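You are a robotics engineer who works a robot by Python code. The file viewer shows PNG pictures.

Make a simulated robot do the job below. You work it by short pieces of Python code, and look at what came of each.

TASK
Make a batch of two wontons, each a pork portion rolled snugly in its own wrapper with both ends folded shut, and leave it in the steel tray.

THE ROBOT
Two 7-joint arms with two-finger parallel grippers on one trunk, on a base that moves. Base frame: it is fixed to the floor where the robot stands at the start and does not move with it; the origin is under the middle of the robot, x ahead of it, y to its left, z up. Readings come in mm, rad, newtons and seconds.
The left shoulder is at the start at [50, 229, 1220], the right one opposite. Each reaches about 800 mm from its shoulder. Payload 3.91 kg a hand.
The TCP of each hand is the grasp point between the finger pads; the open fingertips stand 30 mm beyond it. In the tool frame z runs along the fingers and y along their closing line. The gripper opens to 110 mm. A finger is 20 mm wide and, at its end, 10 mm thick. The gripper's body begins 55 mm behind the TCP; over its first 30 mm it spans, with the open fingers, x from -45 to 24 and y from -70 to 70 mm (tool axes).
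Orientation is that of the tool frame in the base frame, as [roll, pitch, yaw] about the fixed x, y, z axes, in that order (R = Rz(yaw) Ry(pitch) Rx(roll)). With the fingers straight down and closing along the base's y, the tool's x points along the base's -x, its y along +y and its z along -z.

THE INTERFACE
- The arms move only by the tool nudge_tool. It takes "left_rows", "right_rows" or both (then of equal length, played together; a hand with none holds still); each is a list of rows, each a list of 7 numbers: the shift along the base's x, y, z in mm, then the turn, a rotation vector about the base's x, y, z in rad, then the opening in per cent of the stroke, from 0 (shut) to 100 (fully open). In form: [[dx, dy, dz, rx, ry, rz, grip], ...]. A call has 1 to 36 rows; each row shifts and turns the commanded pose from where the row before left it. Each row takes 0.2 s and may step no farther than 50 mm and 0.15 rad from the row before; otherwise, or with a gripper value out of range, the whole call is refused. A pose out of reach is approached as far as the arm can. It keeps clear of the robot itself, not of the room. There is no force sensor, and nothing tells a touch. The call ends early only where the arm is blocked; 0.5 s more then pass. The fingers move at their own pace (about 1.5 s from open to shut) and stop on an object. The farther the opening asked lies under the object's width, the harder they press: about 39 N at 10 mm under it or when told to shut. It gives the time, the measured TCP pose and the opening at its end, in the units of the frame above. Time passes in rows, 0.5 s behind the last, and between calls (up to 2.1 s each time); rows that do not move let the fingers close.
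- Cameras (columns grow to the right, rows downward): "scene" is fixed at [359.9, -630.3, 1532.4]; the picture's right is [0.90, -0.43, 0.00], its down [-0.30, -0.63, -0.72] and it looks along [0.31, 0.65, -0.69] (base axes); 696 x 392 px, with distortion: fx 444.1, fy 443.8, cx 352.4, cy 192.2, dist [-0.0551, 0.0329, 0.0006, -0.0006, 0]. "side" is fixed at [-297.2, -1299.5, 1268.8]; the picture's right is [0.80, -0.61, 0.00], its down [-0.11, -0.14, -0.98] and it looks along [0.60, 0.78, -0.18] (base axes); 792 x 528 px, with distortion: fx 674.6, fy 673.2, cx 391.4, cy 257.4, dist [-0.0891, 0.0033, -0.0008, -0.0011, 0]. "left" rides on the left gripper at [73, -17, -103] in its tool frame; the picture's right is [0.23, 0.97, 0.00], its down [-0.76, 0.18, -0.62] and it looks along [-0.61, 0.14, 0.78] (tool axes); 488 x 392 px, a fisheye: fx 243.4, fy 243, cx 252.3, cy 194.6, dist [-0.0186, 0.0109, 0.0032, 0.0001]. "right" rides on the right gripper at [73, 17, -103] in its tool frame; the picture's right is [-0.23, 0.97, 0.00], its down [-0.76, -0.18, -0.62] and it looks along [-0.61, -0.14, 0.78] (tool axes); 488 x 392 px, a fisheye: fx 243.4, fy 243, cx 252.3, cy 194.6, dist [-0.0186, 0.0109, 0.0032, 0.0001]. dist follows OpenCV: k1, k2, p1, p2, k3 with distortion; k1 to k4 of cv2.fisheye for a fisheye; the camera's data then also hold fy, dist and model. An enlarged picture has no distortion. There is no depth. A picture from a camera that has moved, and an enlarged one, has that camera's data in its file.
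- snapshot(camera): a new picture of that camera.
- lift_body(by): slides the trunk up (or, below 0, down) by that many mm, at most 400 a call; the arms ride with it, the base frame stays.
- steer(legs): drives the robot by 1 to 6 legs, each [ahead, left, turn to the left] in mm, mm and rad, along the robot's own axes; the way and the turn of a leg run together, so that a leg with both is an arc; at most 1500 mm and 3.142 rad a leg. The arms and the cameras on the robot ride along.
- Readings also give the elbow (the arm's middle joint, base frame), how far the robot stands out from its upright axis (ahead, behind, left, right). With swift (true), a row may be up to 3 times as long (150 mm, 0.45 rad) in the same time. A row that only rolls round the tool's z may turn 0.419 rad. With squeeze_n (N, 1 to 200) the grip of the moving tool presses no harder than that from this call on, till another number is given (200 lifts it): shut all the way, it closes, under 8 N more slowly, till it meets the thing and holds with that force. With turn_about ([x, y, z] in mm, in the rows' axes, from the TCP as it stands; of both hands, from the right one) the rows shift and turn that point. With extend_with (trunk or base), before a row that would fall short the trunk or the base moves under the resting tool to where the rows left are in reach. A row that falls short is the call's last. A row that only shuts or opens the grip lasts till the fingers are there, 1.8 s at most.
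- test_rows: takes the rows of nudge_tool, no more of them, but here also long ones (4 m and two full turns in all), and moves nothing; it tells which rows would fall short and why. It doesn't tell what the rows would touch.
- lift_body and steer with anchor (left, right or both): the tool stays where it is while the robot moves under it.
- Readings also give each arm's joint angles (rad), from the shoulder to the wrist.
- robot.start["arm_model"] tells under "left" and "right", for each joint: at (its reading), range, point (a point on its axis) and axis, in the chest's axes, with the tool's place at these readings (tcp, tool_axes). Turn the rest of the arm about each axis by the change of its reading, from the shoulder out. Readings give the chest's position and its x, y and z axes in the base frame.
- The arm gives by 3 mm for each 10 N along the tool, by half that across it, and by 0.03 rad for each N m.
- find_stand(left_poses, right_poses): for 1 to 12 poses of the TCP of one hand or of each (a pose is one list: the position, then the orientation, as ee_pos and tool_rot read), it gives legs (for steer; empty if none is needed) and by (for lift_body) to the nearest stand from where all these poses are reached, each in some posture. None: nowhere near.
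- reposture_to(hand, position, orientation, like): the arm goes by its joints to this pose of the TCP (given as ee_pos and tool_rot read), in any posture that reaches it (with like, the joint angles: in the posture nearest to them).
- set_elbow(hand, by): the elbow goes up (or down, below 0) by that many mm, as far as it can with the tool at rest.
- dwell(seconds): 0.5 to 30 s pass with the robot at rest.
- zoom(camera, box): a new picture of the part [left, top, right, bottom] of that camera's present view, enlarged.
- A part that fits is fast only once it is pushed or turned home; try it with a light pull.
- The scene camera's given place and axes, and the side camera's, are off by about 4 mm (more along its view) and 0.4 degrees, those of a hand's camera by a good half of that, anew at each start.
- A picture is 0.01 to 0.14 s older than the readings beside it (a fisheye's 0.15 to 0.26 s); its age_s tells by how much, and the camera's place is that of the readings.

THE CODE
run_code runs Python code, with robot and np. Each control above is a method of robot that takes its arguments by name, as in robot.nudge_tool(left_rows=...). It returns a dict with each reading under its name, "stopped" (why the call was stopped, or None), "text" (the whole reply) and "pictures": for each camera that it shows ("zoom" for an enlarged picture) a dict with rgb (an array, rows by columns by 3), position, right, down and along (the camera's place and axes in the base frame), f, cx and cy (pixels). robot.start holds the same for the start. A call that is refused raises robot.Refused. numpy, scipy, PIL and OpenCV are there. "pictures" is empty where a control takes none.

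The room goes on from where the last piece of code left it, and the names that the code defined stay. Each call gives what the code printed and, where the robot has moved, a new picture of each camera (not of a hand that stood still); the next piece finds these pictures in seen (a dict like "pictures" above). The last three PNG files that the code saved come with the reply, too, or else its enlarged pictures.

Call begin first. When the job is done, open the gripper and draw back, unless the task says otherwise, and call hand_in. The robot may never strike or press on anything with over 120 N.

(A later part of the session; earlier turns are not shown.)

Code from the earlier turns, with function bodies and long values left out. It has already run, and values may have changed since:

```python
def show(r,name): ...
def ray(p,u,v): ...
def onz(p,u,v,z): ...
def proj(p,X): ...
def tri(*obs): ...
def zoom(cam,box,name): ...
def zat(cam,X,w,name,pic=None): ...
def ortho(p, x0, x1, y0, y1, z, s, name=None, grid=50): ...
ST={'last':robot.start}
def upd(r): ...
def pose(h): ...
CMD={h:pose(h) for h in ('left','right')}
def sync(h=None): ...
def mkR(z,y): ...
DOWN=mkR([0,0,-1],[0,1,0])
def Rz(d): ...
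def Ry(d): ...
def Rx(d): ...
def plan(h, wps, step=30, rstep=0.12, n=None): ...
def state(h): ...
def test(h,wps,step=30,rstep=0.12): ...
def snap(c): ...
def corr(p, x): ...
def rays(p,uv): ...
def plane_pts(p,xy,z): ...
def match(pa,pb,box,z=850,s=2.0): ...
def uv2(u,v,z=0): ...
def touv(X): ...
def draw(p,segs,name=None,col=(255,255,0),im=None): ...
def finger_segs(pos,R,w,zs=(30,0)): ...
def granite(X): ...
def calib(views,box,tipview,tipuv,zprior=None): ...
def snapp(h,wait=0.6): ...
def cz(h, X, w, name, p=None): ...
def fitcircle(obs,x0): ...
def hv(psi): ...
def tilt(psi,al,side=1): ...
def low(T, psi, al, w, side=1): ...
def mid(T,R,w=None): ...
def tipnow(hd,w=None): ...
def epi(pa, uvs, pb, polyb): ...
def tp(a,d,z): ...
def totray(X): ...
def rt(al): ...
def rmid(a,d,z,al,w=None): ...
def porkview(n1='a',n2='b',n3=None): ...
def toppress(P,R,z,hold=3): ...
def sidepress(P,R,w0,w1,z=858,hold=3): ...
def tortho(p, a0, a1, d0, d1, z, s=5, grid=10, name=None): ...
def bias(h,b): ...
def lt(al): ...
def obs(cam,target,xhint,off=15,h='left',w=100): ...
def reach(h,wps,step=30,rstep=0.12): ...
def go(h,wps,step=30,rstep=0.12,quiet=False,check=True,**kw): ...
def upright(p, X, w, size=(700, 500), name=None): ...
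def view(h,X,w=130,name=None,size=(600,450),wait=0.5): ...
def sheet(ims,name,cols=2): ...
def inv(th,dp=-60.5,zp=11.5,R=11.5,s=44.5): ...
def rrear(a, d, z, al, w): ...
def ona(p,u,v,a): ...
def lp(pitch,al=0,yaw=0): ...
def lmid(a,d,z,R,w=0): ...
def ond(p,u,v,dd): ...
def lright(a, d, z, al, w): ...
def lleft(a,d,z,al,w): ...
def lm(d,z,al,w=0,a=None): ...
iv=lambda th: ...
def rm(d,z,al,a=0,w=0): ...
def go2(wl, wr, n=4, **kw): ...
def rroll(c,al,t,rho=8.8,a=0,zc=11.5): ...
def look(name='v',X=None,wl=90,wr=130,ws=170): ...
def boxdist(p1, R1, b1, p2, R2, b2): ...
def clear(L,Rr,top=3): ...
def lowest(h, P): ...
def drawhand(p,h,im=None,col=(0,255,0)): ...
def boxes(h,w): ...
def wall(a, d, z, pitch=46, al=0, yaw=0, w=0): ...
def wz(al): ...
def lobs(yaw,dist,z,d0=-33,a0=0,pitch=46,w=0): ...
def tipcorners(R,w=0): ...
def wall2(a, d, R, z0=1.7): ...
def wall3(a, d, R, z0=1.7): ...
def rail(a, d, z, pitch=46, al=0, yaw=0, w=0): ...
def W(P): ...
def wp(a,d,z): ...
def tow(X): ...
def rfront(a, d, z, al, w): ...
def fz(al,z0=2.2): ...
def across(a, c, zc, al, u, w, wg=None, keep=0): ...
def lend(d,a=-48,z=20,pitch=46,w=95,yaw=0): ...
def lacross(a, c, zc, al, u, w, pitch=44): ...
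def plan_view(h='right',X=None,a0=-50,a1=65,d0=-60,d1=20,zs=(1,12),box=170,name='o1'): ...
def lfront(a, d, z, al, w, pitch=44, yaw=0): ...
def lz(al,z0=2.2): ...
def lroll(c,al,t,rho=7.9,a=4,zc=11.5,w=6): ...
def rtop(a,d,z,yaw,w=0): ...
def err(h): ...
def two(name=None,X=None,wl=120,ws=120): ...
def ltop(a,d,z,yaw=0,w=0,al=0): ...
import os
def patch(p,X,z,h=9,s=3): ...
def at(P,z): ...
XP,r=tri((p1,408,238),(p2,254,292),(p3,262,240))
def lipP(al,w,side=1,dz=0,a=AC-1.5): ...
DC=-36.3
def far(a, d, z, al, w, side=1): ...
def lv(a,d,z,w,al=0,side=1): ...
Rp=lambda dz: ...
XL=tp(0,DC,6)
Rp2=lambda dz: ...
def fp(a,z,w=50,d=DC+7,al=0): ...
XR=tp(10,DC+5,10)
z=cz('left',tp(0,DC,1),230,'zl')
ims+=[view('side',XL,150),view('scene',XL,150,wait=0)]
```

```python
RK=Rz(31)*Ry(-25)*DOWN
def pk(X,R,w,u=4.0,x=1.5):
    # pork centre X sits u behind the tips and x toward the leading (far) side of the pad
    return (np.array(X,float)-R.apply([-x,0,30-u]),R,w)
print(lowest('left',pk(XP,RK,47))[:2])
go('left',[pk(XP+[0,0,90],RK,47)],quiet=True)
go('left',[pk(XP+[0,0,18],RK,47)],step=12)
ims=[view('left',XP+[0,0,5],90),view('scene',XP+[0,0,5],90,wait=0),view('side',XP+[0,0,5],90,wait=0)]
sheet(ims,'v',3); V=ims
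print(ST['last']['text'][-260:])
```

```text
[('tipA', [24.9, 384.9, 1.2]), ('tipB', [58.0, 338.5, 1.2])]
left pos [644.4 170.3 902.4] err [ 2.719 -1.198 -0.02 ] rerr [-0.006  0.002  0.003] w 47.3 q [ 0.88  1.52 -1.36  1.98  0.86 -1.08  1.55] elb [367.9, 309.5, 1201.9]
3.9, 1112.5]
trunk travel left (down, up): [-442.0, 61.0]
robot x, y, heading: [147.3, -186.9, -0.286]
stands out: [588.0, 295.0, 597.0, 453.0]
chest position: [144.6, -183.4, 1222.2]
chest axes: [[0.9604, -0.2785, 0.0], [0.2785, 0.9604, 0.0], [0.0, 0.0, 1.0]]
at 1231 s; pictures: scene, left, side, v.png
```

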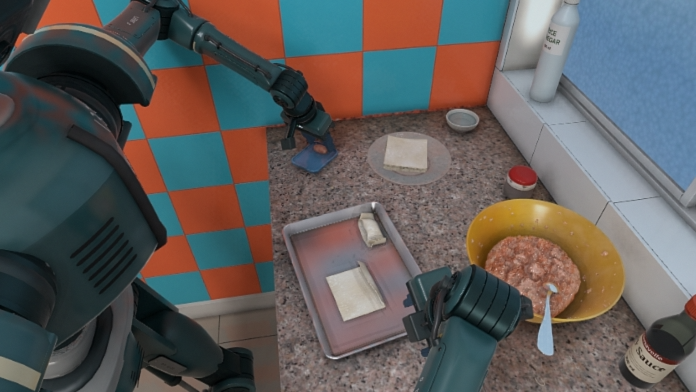

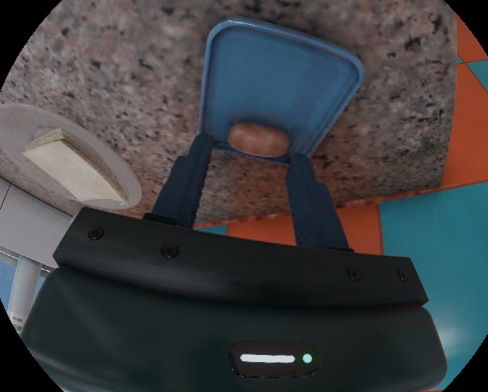

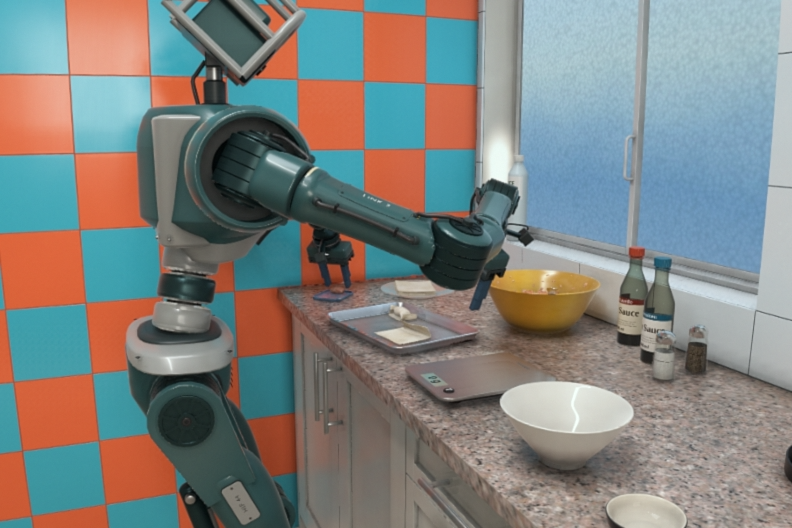

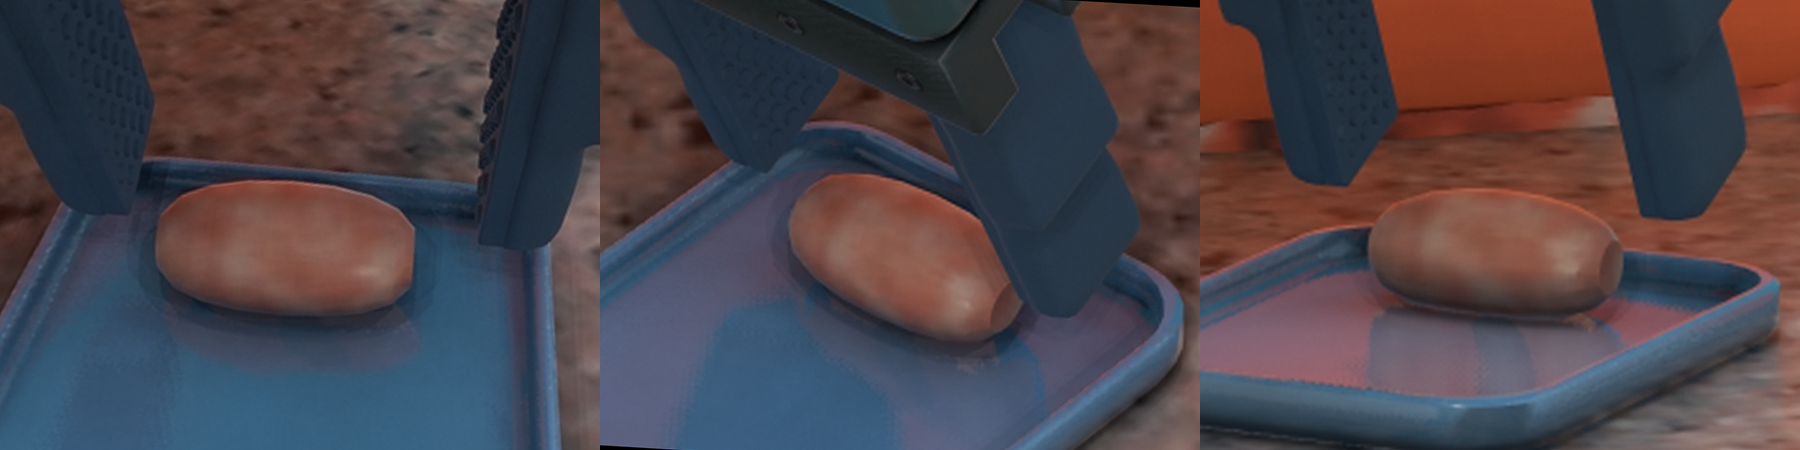

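```python
X,r=tri((V[0],285,247),(V[1],306,257),(V[2],296,251)); print(X,r)
p,R=pose('left'); print(R.inv().apply(X-p), R.inv().apply(X-CMD['left'][0]))
Xa=onz(V[0],156,238,861.5); Xb=onz(V[0],414,256,861.5); print(R.inv().apply(Xa-p),R.inv().apply(Xb-p))
XG=X-np.array([1.8,-0.8,0]); XG[2]=861.5
go('left',[pk(XG+[0,0,8],RK,48,3.5,-1)],step=4,quiet=True)
go('left',[pk(XG,RK,48,3.5,-1)],step=2)
ims=[view('left',XP,80),view('scene',XP,80,wait=0),view('side',XP,80,wait=0)]
sheet(ims,'v',3); V=ims
```

```text
[652.724 179.587 860.896] [1.3, 1.8, 1.2]
[ 6.462  3.799 43.036] [ 5.001  1.384 43.413]
[ 7.429 25.105 41.828] [  6.466 -14.798  42.455]
left pos [646.5 173.8 886.5] err [ 4.399 -1.286  0.56 ] rerr [-0.008  0.     0.001] w 47.3 q [ 0.86  1.5  -1.38  1.94  0.83 -1.04  1.56] elb [374.7, 307.7, 1198.6]
at 1234 s; pictures: scene, left, side, v.png
```

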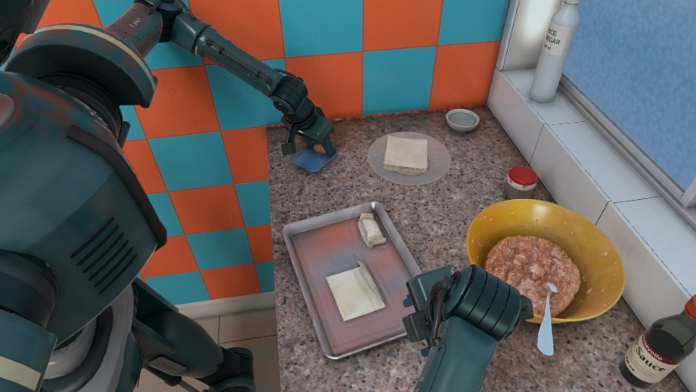

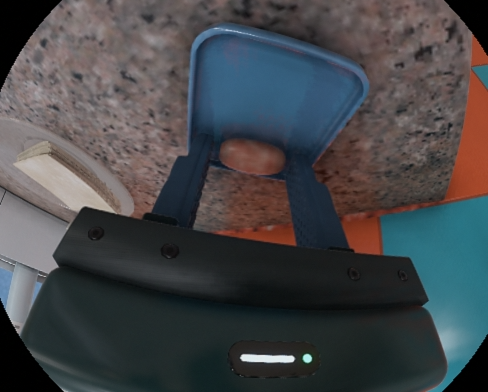

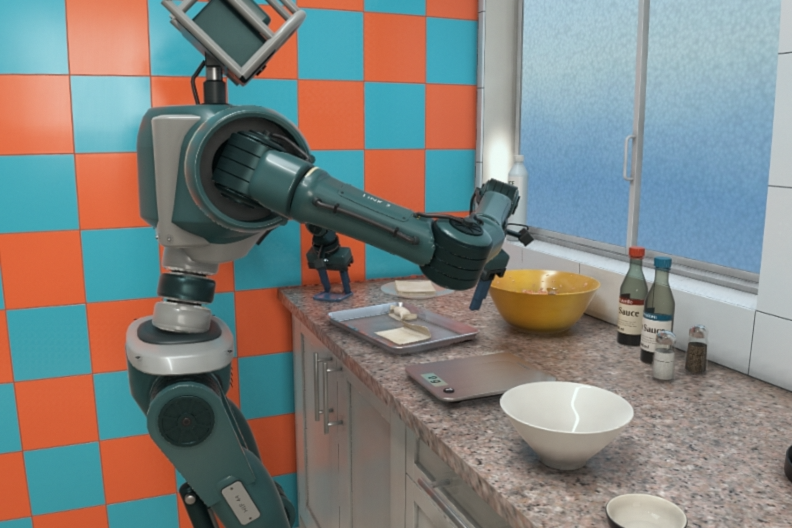

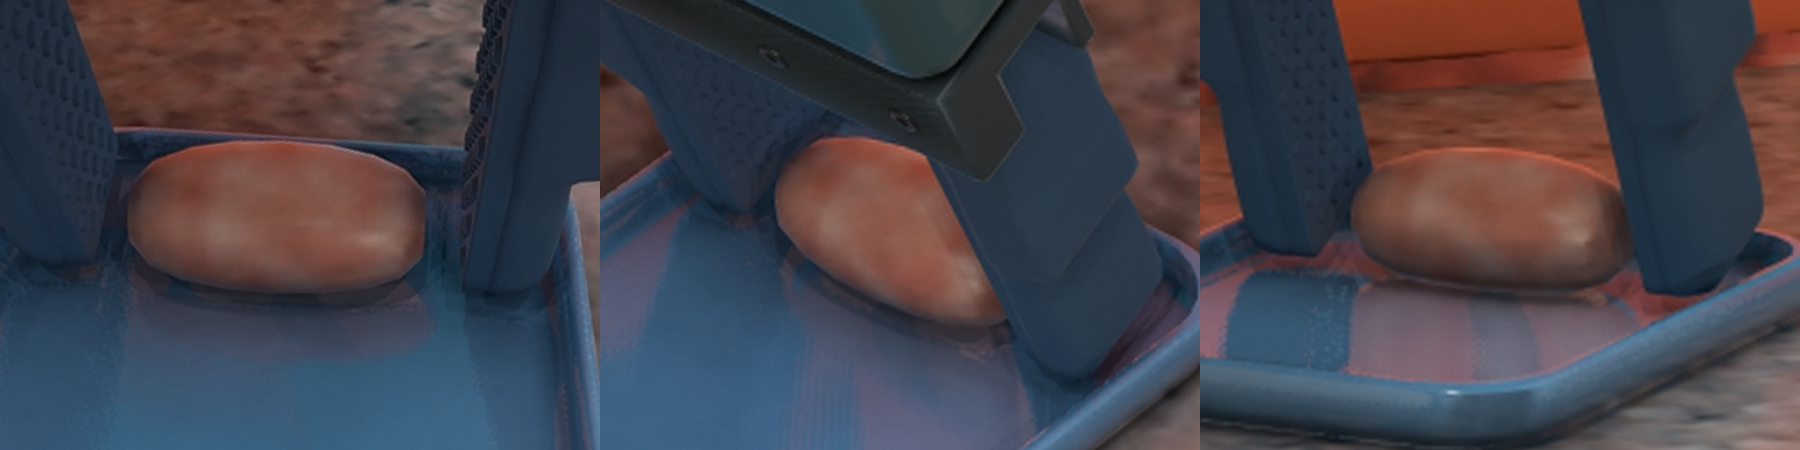

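```python
go('left',[(None,None,41),(None,None,38),(None,None,34.5)])
ims=[view('left',XP,80),view('side',XP,80,wait=0)]
go('left',[pk(XG+[0,0,14],RK,None,3.5,-1)],step=3)
robot.dwell(seconds=1)
ims+=[view('left',XP+[0,0,12],80),view('side',XP+[0,0,12],80,wait=0)]
sheet(ims,'v'); V=ims
```

```text
left pos [646.5 173.6 886.5] err [ 4.399 -1.486  0.56 ] rerr [-0.008 -0.001  0.   ] w 34.4 q [ 0.86  1.5  -1.38  1.94  0.83 -1.04  1.56] elb [374.7, 307.7, 1198.6]
left pos [645.3 174.7 901.5] err [ 3.199 -0.386  1.56 ] rerr [-0.008 -0.001  0.   ] w 34.4 q [ 0.87  1.52 -1.36  1.97  0.86 -1.07  1.54] elb [371.4, 311.7, 1202.4]
at 1238 s; pictures: scene, left, side, v.png
```

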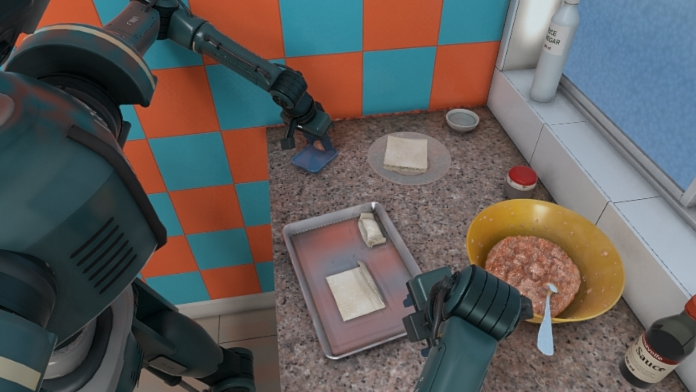

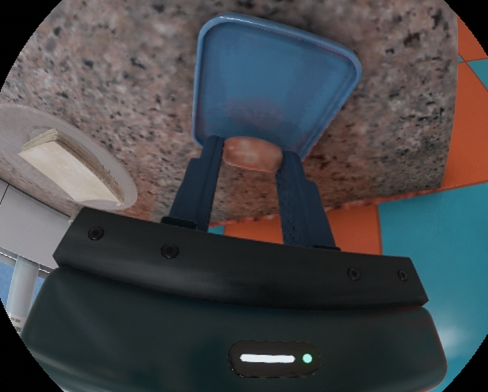

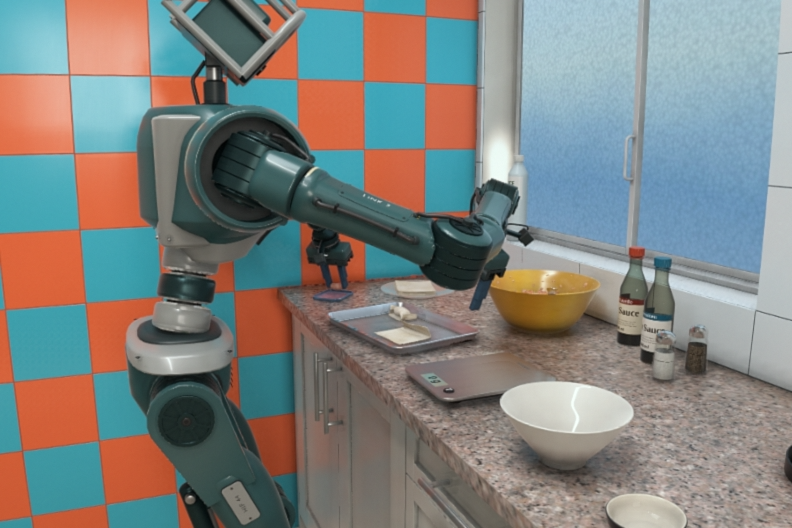

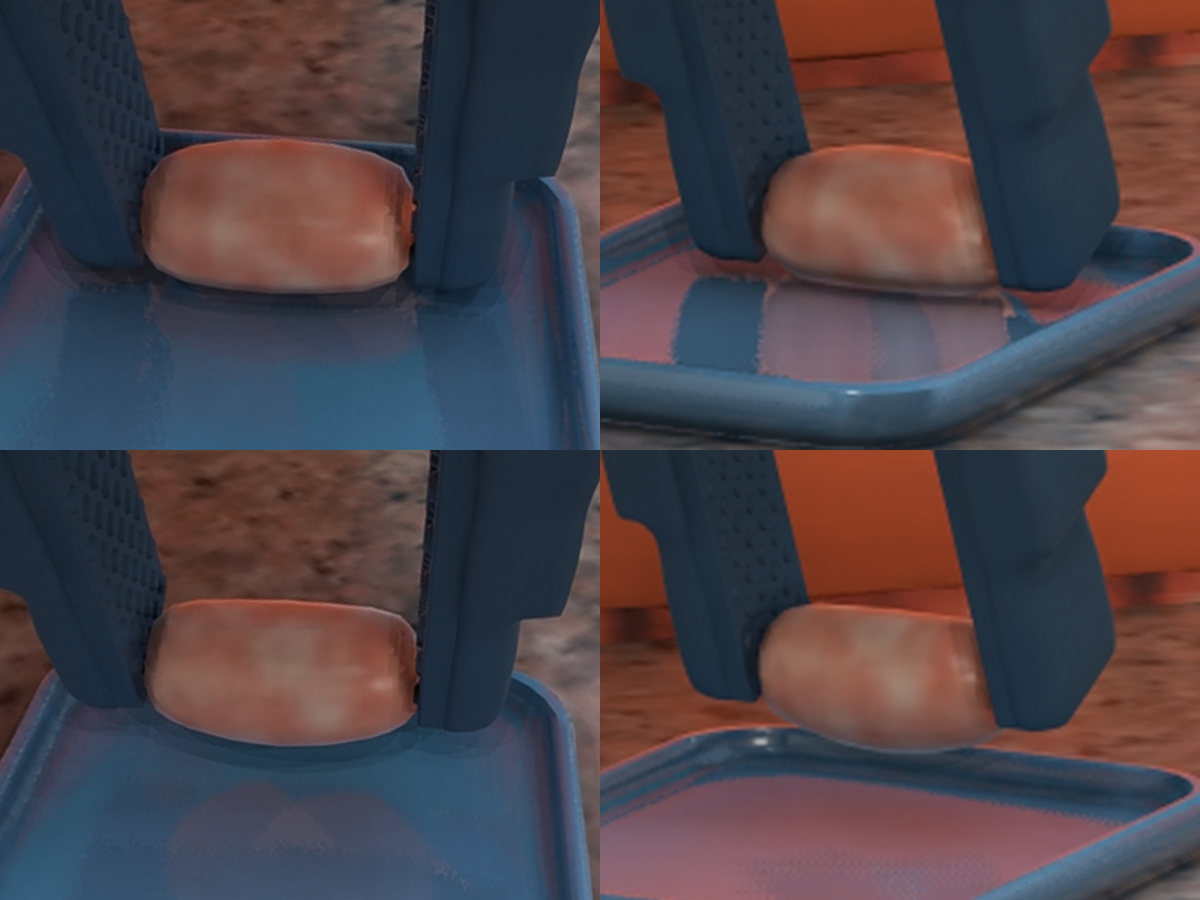

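```python
RT=lp(25)
go('left',[pk(XG+[-5,-15,34],RK,None,3.5,-1),pk(tp(-18,DC+20,42),RT,None,3.5,-1),pk(tp(-18,DC,24),RT,None,3.5,-1),pk(tp(-18,DC,13.5),RT,None,3.5,-1)],step=32,rstep=0.12)
X=tp(-8,DC,10)
ims=[view('left',X,120),view('side',X,130,wait=0),view('scene',X,130,wait=0),view('right',X,130,wait=0)]
sheet(ims,'v'); V=ims
```

```text
left pos [ 551.6 -223.3  890.6] err [ 4.654 -1.332  0.66 ] rerr [0.001 0.006 0.006] w 34.4 q [ 1.03  0.49 -1.56  2.02  0.61 -1.63  1.72] elb [524.0, 78.6, 1076.0]
at 1242 s; pictures: scene, left, side, v.png
```

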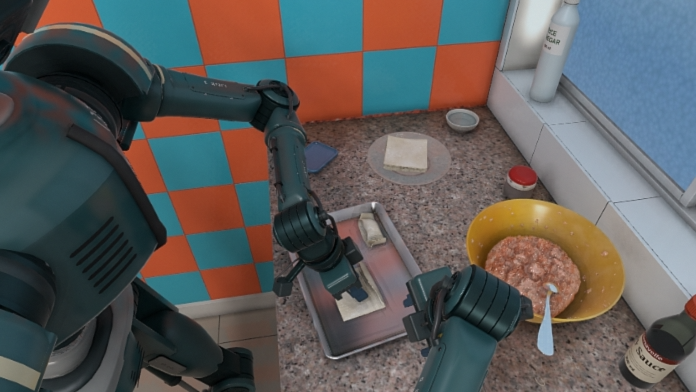

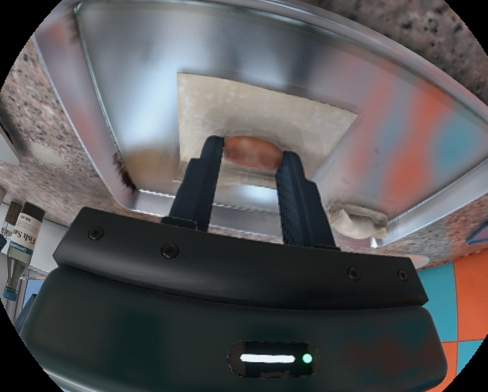

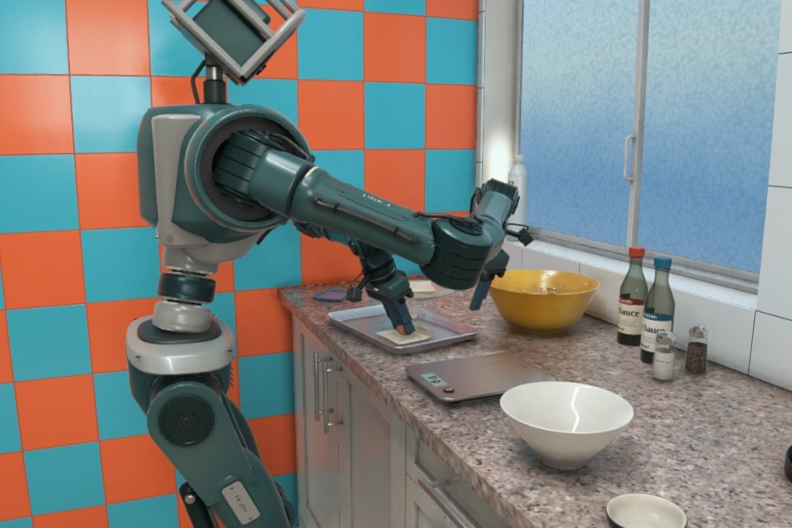

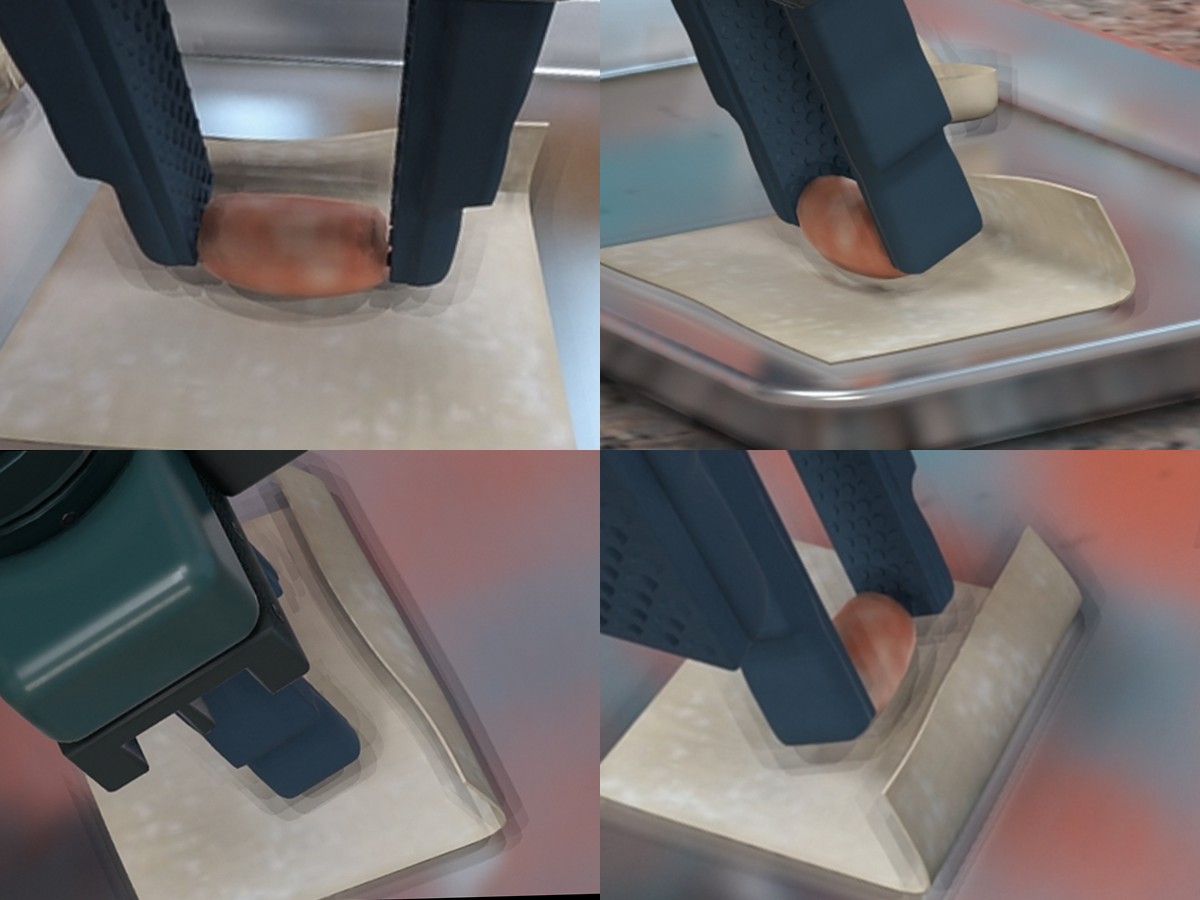

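```python
Rp3=lambda dz:rrear(-42,DC-33,8.0+dz,50,0)
print(clear(pk(tp(-18,DC,13.5),RT,34.5,3.5,-1),Rp3(0)),clear(pk(tp(4,DC,13.5),RT,44,3.5,-1),Rp3(0)))
print(clear(pk(tp(-18,DC,13.5),RT,34.5,3.5,-1),rrear(-42,DC-60,25,50,0)))
z=cz('left',tp(-10,DC,5),260,'zl'); os.remove('zl.png')
sheet([tortho(z,-60,45,-100,30,zz,s=5) for zz in (1,12)],'o1')
```

```text
[(2.9, 'fB', 'tipB'), (3.3, 'tipB', 'tipB'), (6.4, 'fB', 'fB')] [(11.0, 'body', 'body'), (13.5, 'fB', 'fB'), (17.4, 'fB', 'tipB')]
[(21.3, 'fB', 'tipB'), (26.3, 'tipB', 'tipB'), (27.7, 'fB', 'tipA')]
at 1243 s; pictures: scene, side, o1.png
```

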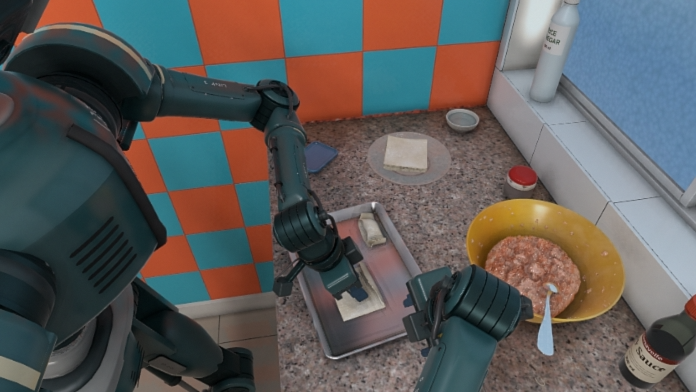

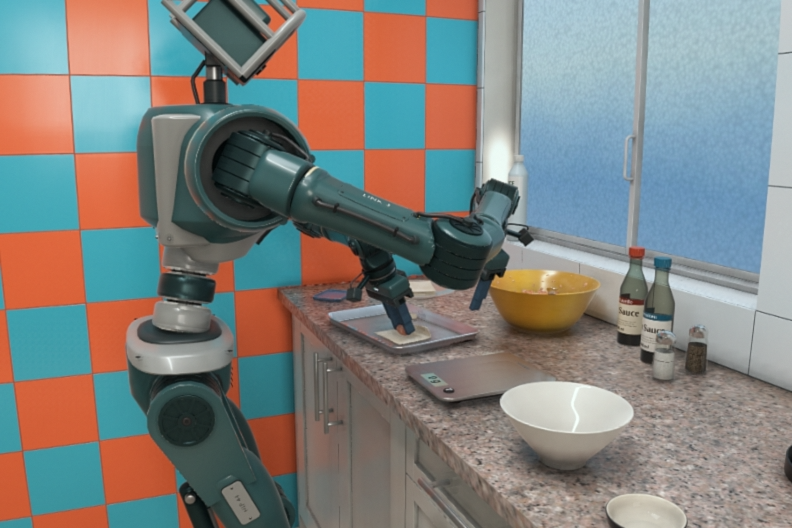

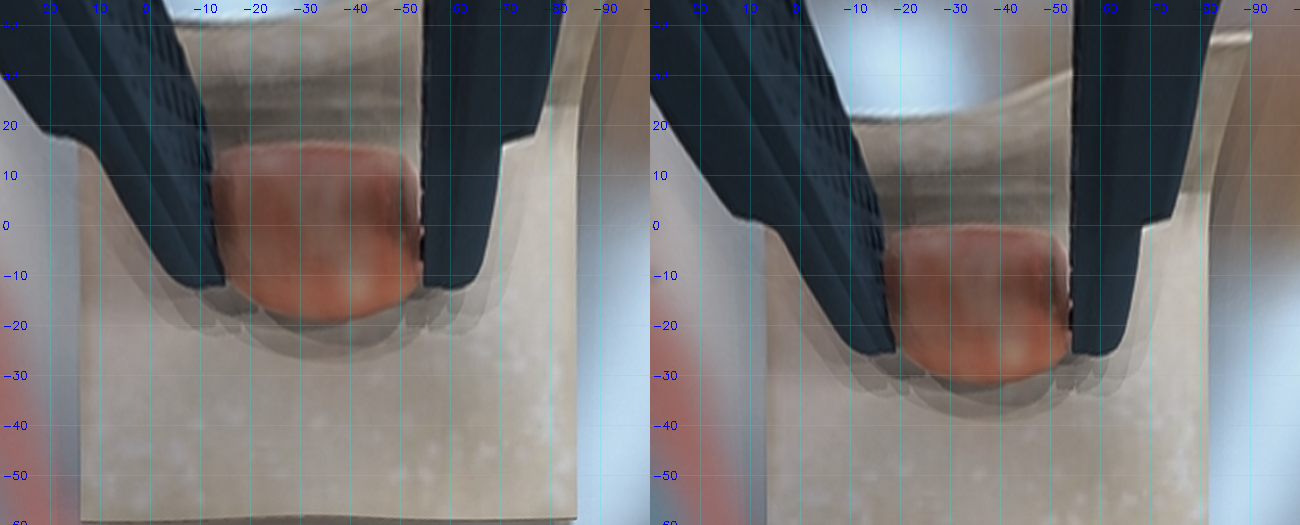

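```python
go('left',[pk(tp(-12,DC,13),RT,None,3.5,-1)],step=3,quiet=True)
go('right',[rrear(-44,DC-70,45,50,0)],quiet=True)
Rp3=lambda dz:rrear(-44,DC-34,8.0+dz,50,0)
go('right',[Rp3(6),Rp3(-1.5)],step=7,quiet=True)
go('left',[pk(tp(4.5,DC,12.7),RT,None,3.5,-1)],step=2.5)
X=tp(5,DC,10)
ims=[view('left',X,120),view('right',X,110,wait=0),view('scene',X,130,wait=0)]
sheet(ims,'v',3); V=ims
```

```text
left pos [ 571.2 -224.5  890.3] err [ 1.823 -0.766  1.16 ] rerr [ 0.002  0.006 -0.002] w 34.4 q [ 1.04  0.5  -1.54  1.96  0.63 -1.58  1.66] elb [525.3, 80.9, 1079.4]
at 1251 s; pictures: scene, right, left, side, v.png
```

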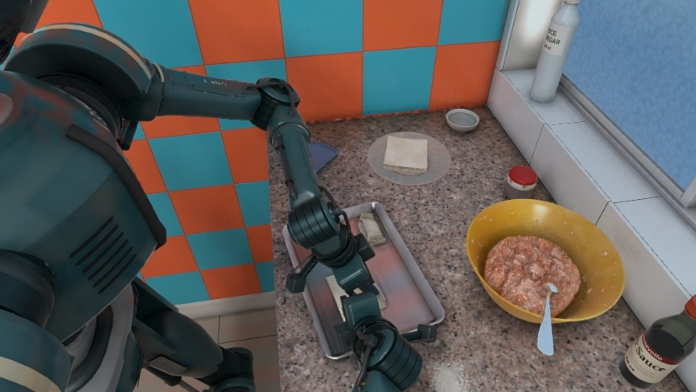

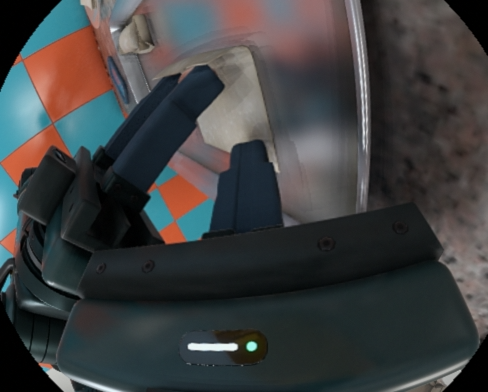

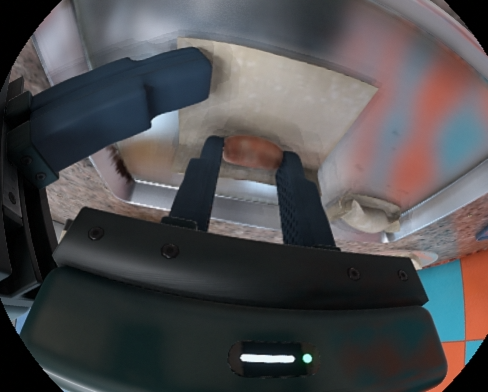

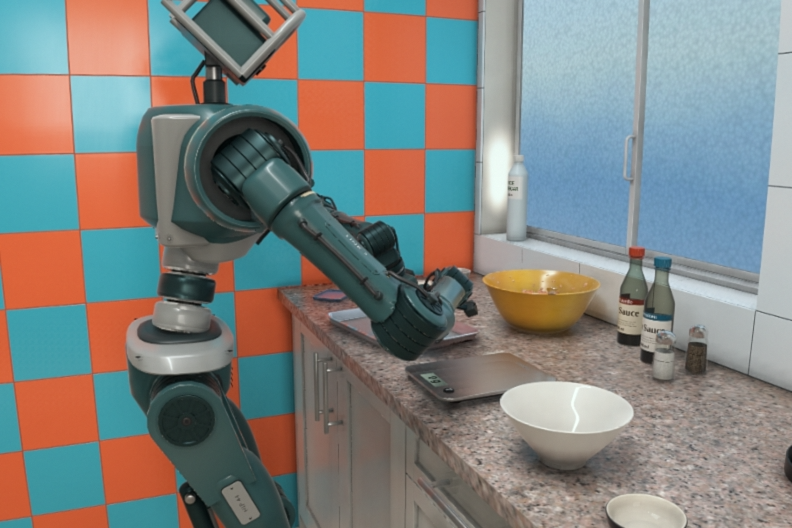

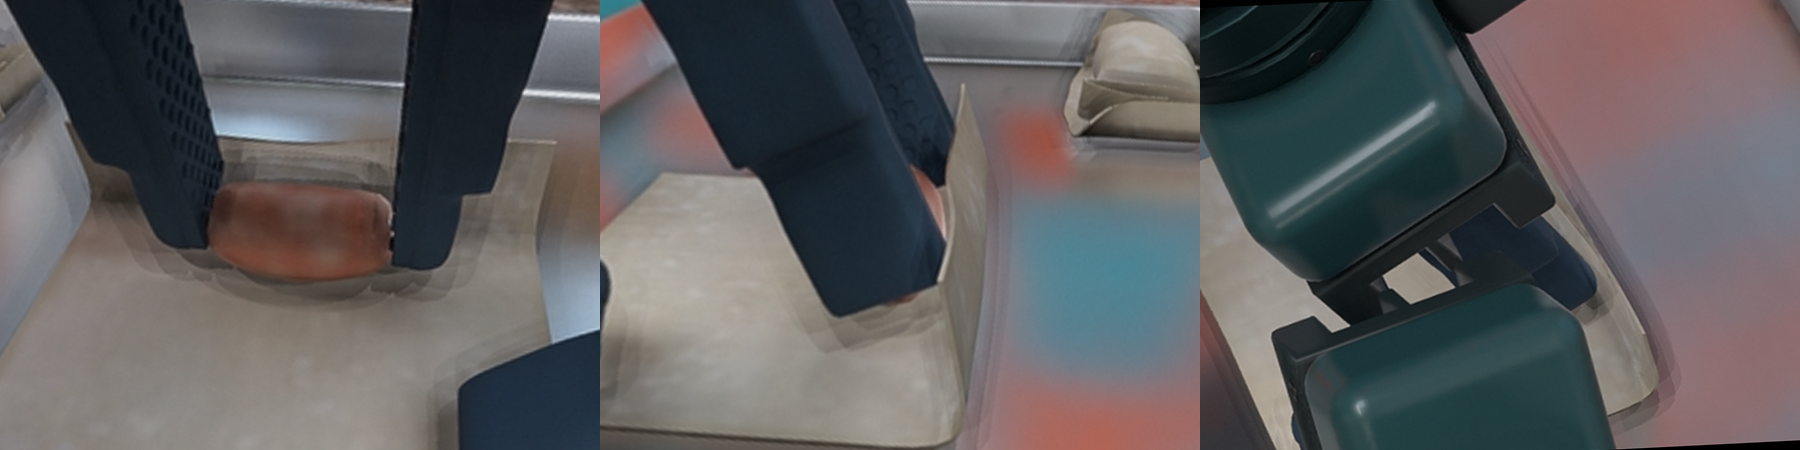

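```python
go('left',[pk(tp(6,DC,11.2),RT,None,3.5,-1)],step=1.5,quiet=True)
go('left',[(None,None,38.5),(None,None,43)],quiet=True)
go('left',[pk(tp(-2,DC,17),RT,None,3.5,-1),pk(tp(-12,DC,32),RT,None,3.5,-1)],step=3,quiet=True)
ims=[view('left',X,120),view('right',X,110,wait=0)]
go('right',[Rp3(8),rrear(-44,DC-70,45,50,0)],step=8,quiet=True)
go('right',[rmid(20,-190,110,25,60)],quiet=True)
ims+=[view('side',X,130),view('scene',X,130,wait=0)]
sheet(ims,'v'); V=ims
```

```text
at 1259 s; pictures: scene, right, left, side, v.png
```

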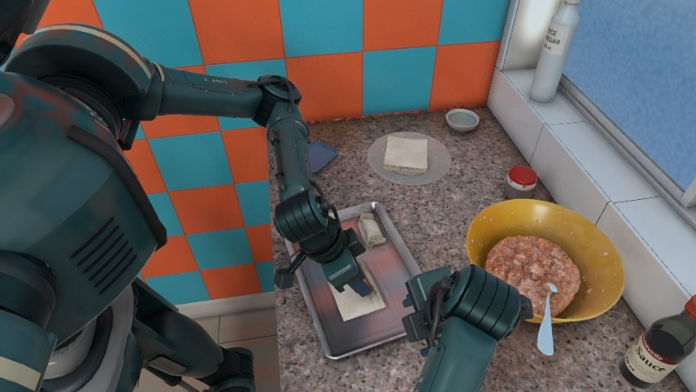

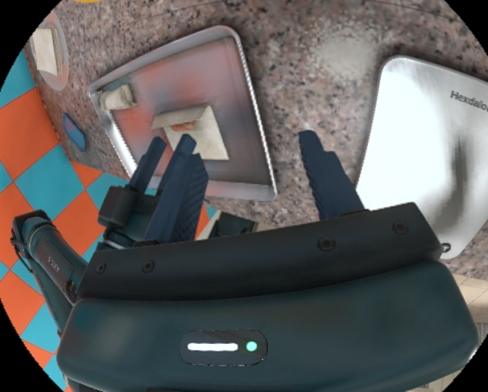

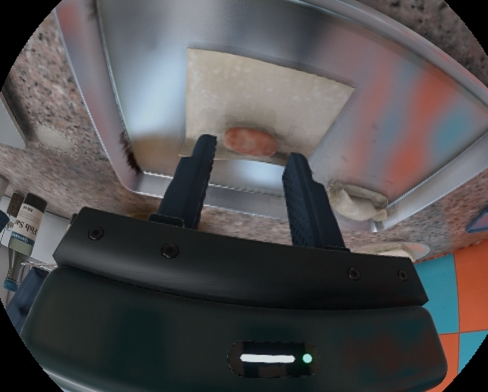

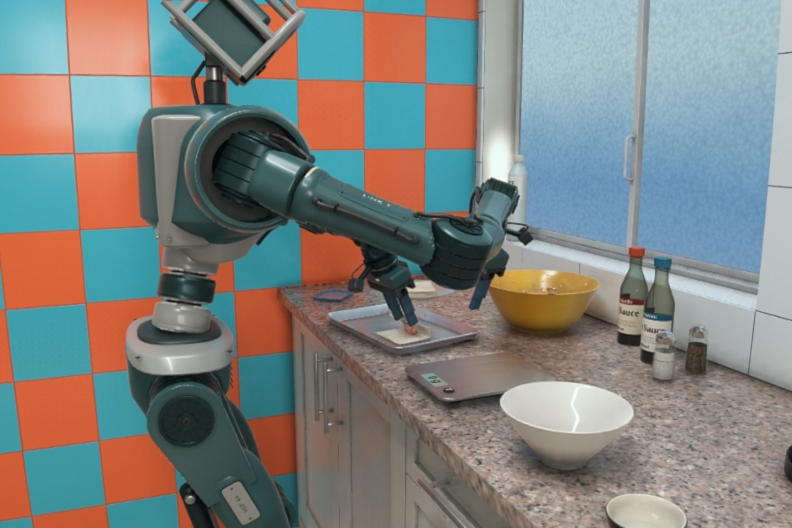

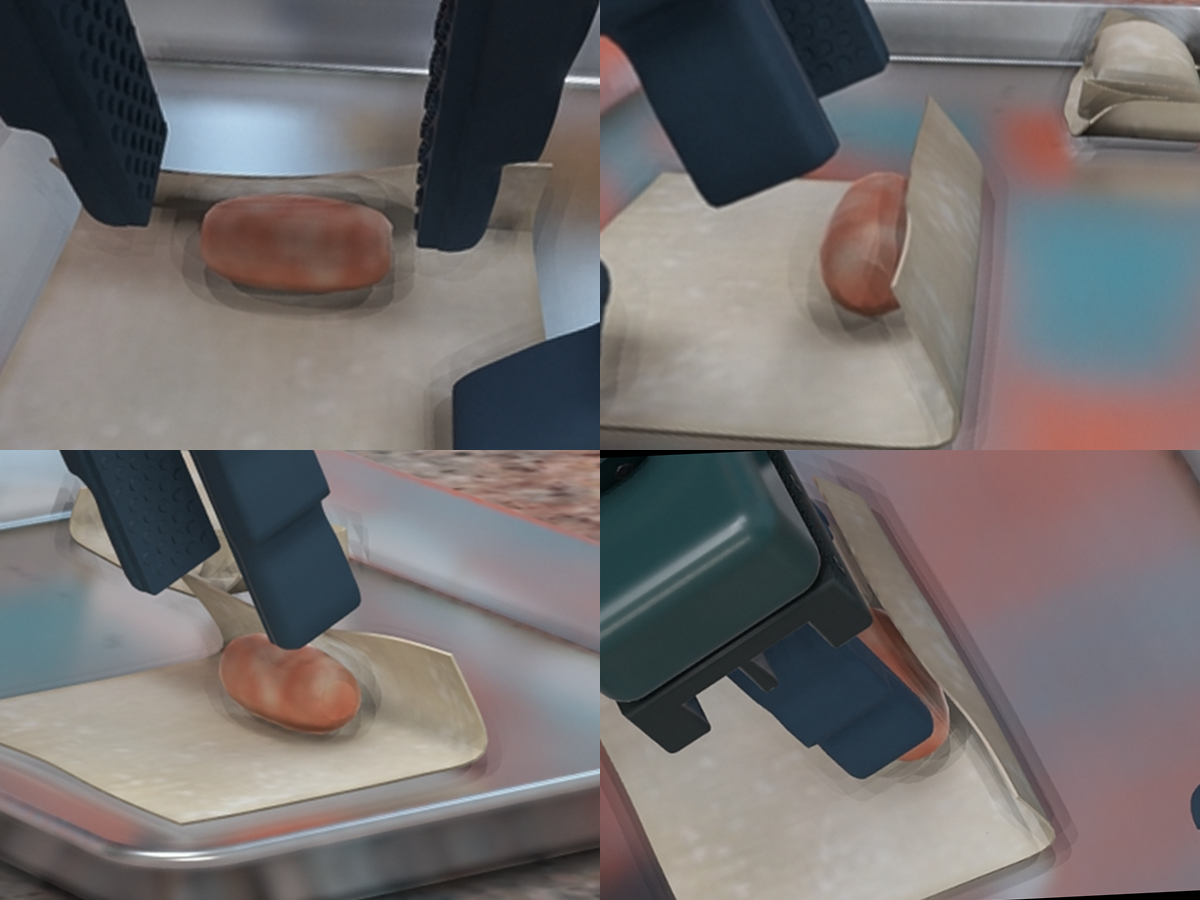

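```python
DC=-35.8
for pitch in (46,52,57):
    L=rail(-16,DC,0.5,pitch,0,0,6)
    print(pitch,reach('left',[rail(-16,DC,20,pitch,0,0,6),L])[0],clear(L,rmid(9,DC,2,0,48)),lowest('left',L)[4:])
print(reach('right',[rmid(28,DC,40,0,48),rmid(9,DC,2,0,48)]))
```

```text
46 True [(2.3, 'box', 'box'), (11.0, 'tipA', 'fB'), (11.0, 'tipA', 'tipB')] [('body', [-87.9, -88.8, 48.4]), ('box', [-54.6, -53.8, 84.3]), ('back', [-133.5, -77.8, 68.8]), ('cam', [-165.4, -68.8, 30.1])]
52 True [(11.0, 'tipA', 'fB'), (11.0, 'tipA', 'tipB'), (11.0, 'tipB', 'fA')] [('body', [-92.5, -88.8, 40.6]), ('box', [-63.1, -53.8, 79.8]), ('back', [-140.0, -77.8, 56.2]), ('cam', [-167.7, -68.8, 14.3])]
57 True [(11.0, 'tipA', 'fB'), (11.0, 'tipA', 'tipB'), (11.0, 'tipB', 'fA')] [('body', [-95.7, -88.8, 33.8]), ('box', [-69.9, -53.8, 75.4]), ('back', [-144.4, -77.8, 45.1]), ('cam', [-168.3, -68.8, 1.0])]
(True, 'every row is in reach')
at 1259 s; pictures: scene, side
```

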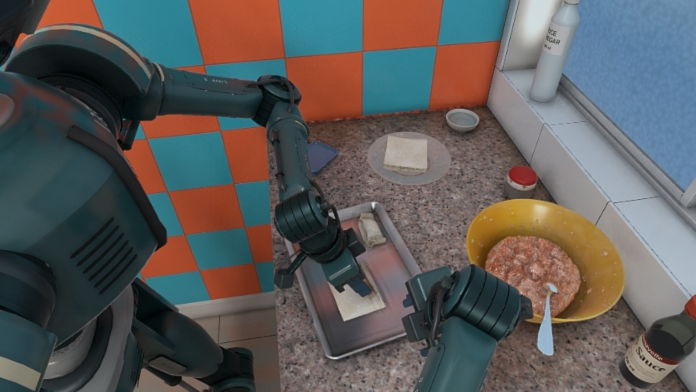

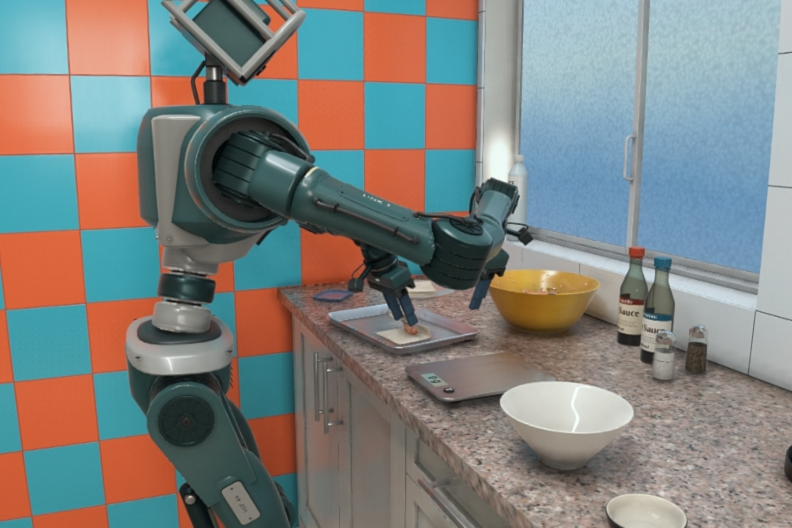

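```python
go('left',[rail(-24,DC,22,50,0,0,10)],step=10,quiet=True)
go('left',[rail(-17,DC,4,50,0,0,10),rail(-17,DC,-1.2,50,0,0,10)],step=3)
go('right',[rmid(38,DC,60,0,50)],quiet=True)
go('right',[rmid(34,DC,15,0,50)],step=10)
ims=[view('left',X,120),view('right',X,120,wait=0),view('side',X,130,wait=0),view('scene',X,130,wait=0)]
sheet(ims,'v'); V=ims
```

```text
left pos [ 543.9 -221.6  880.3] err [ 2.479 -0.568  2.939] rerr [-0.004  0.001 -0.001] w 10.7 q [ 0.99  0.43 -1.82  2.05  0.06 -1.76  1.94] elb [515.7, 60.8, 1057.7]
right pos [ 608.2 -227.4  896. ] err [-0.886 -1.043 -1.   ] rerr [ 0.001 -0.003 -0.002] w 49.9 q [ 1.19 -0.07 -1.48  1.15 -1.96  1.52  1.02] elb [415.8, -454.5, 1110.3]
at 1266 s; pictures: scene, right, left, side, v.png
```

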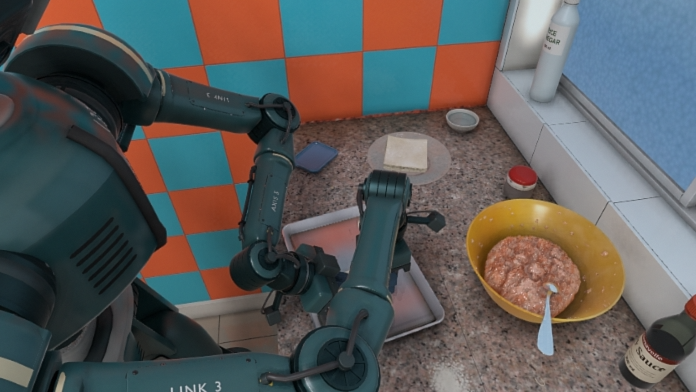

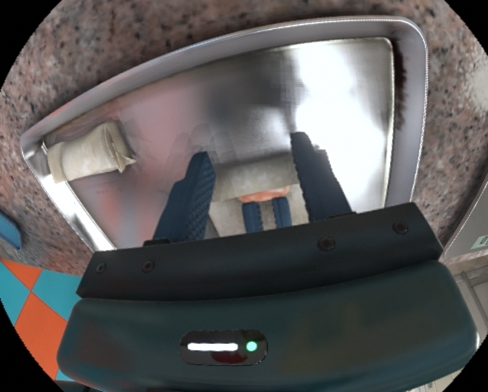

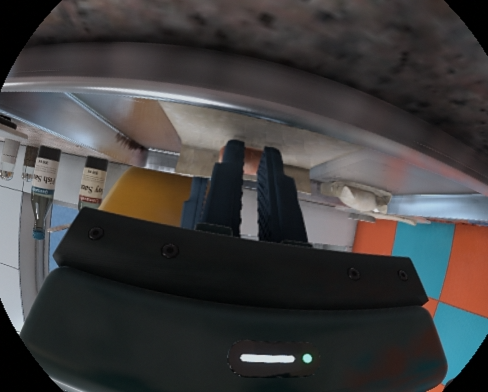

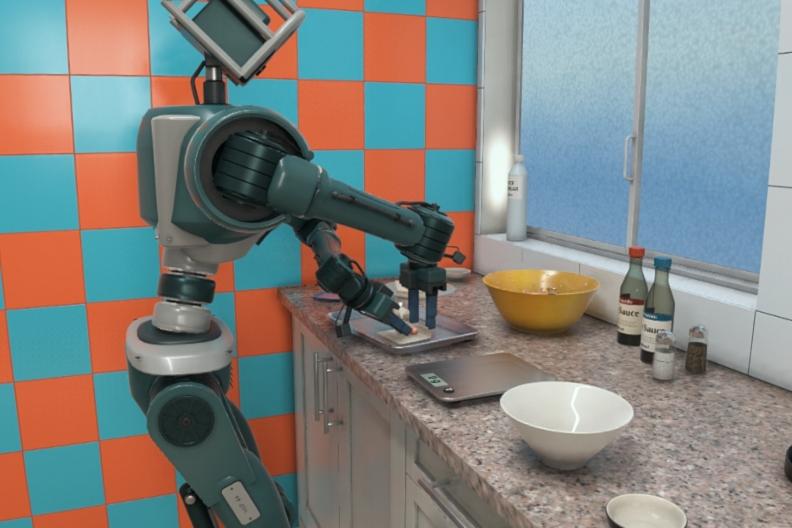

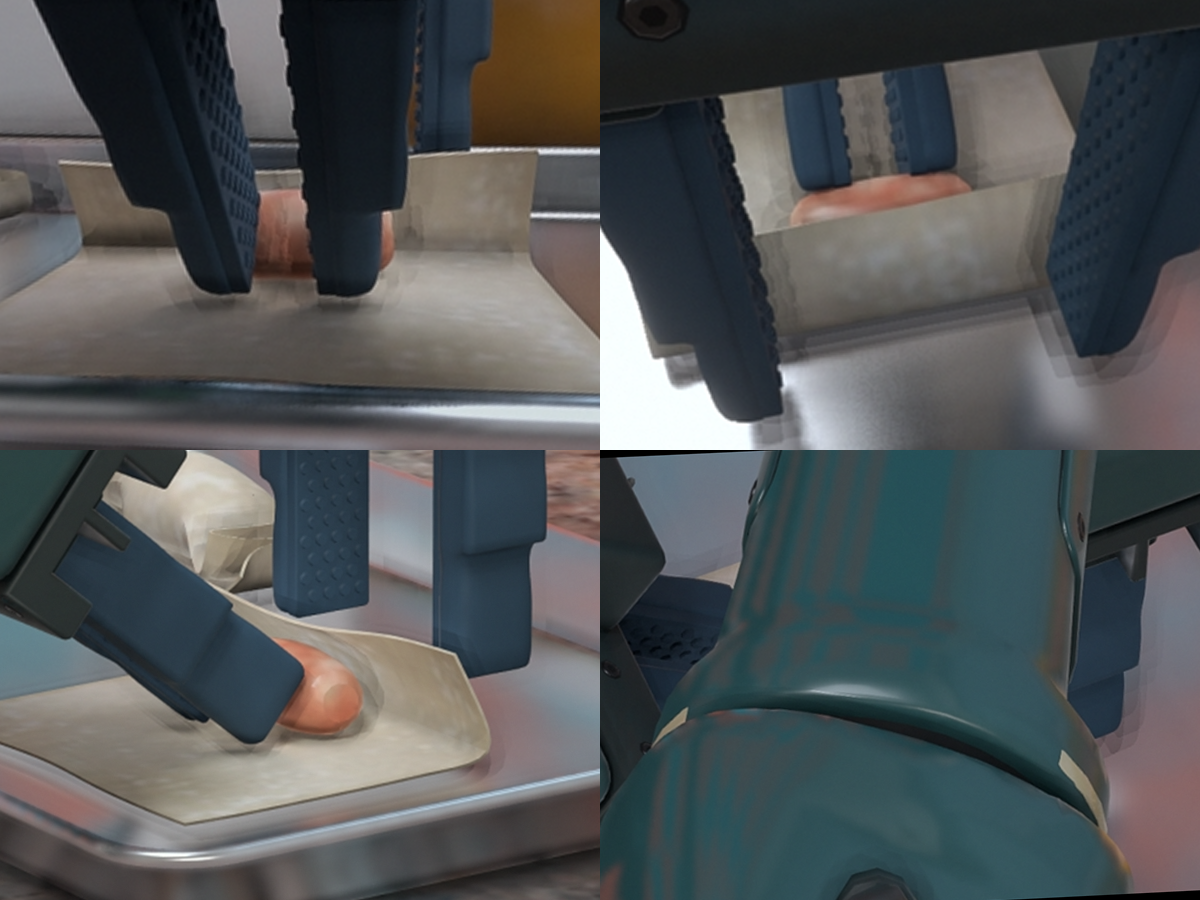

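```python
go('right',[rmid(33,DC+0.5,15,0,64)],step=3,quiet=True)
go('right',[rmid(23,DC+0.5,14,0,64),rmid(17,DC+0.5,11,0,60.5)],step=1.5,quiet=True)
ims=[view('side',X,120),view('right',X,120,wait=0)]
go('right',[rmid(12,DC+0.5,7,0,57),rmid(10,DC+0.5,4,0,53.5)],step=1.2)
ims+=[view('side',X,120),view('right',X,120,wait=0),view('left',X,120,wait=0)]
sheet(ims,'v',3); V=ims
```

```text
right pos [ 584.7 -224.8  885.8] err [-0.5   -0.824 -0.2  ] rerr [ 0.002 -0.006 -0.   ] w 53.5 q [ 1.16 -0.03 -1.51  1.27 -1.99  1.51  1.09] elb [412.3, -468.0, 1101.4]
at 1278 s; pictures: scene, right, side, v.png
```

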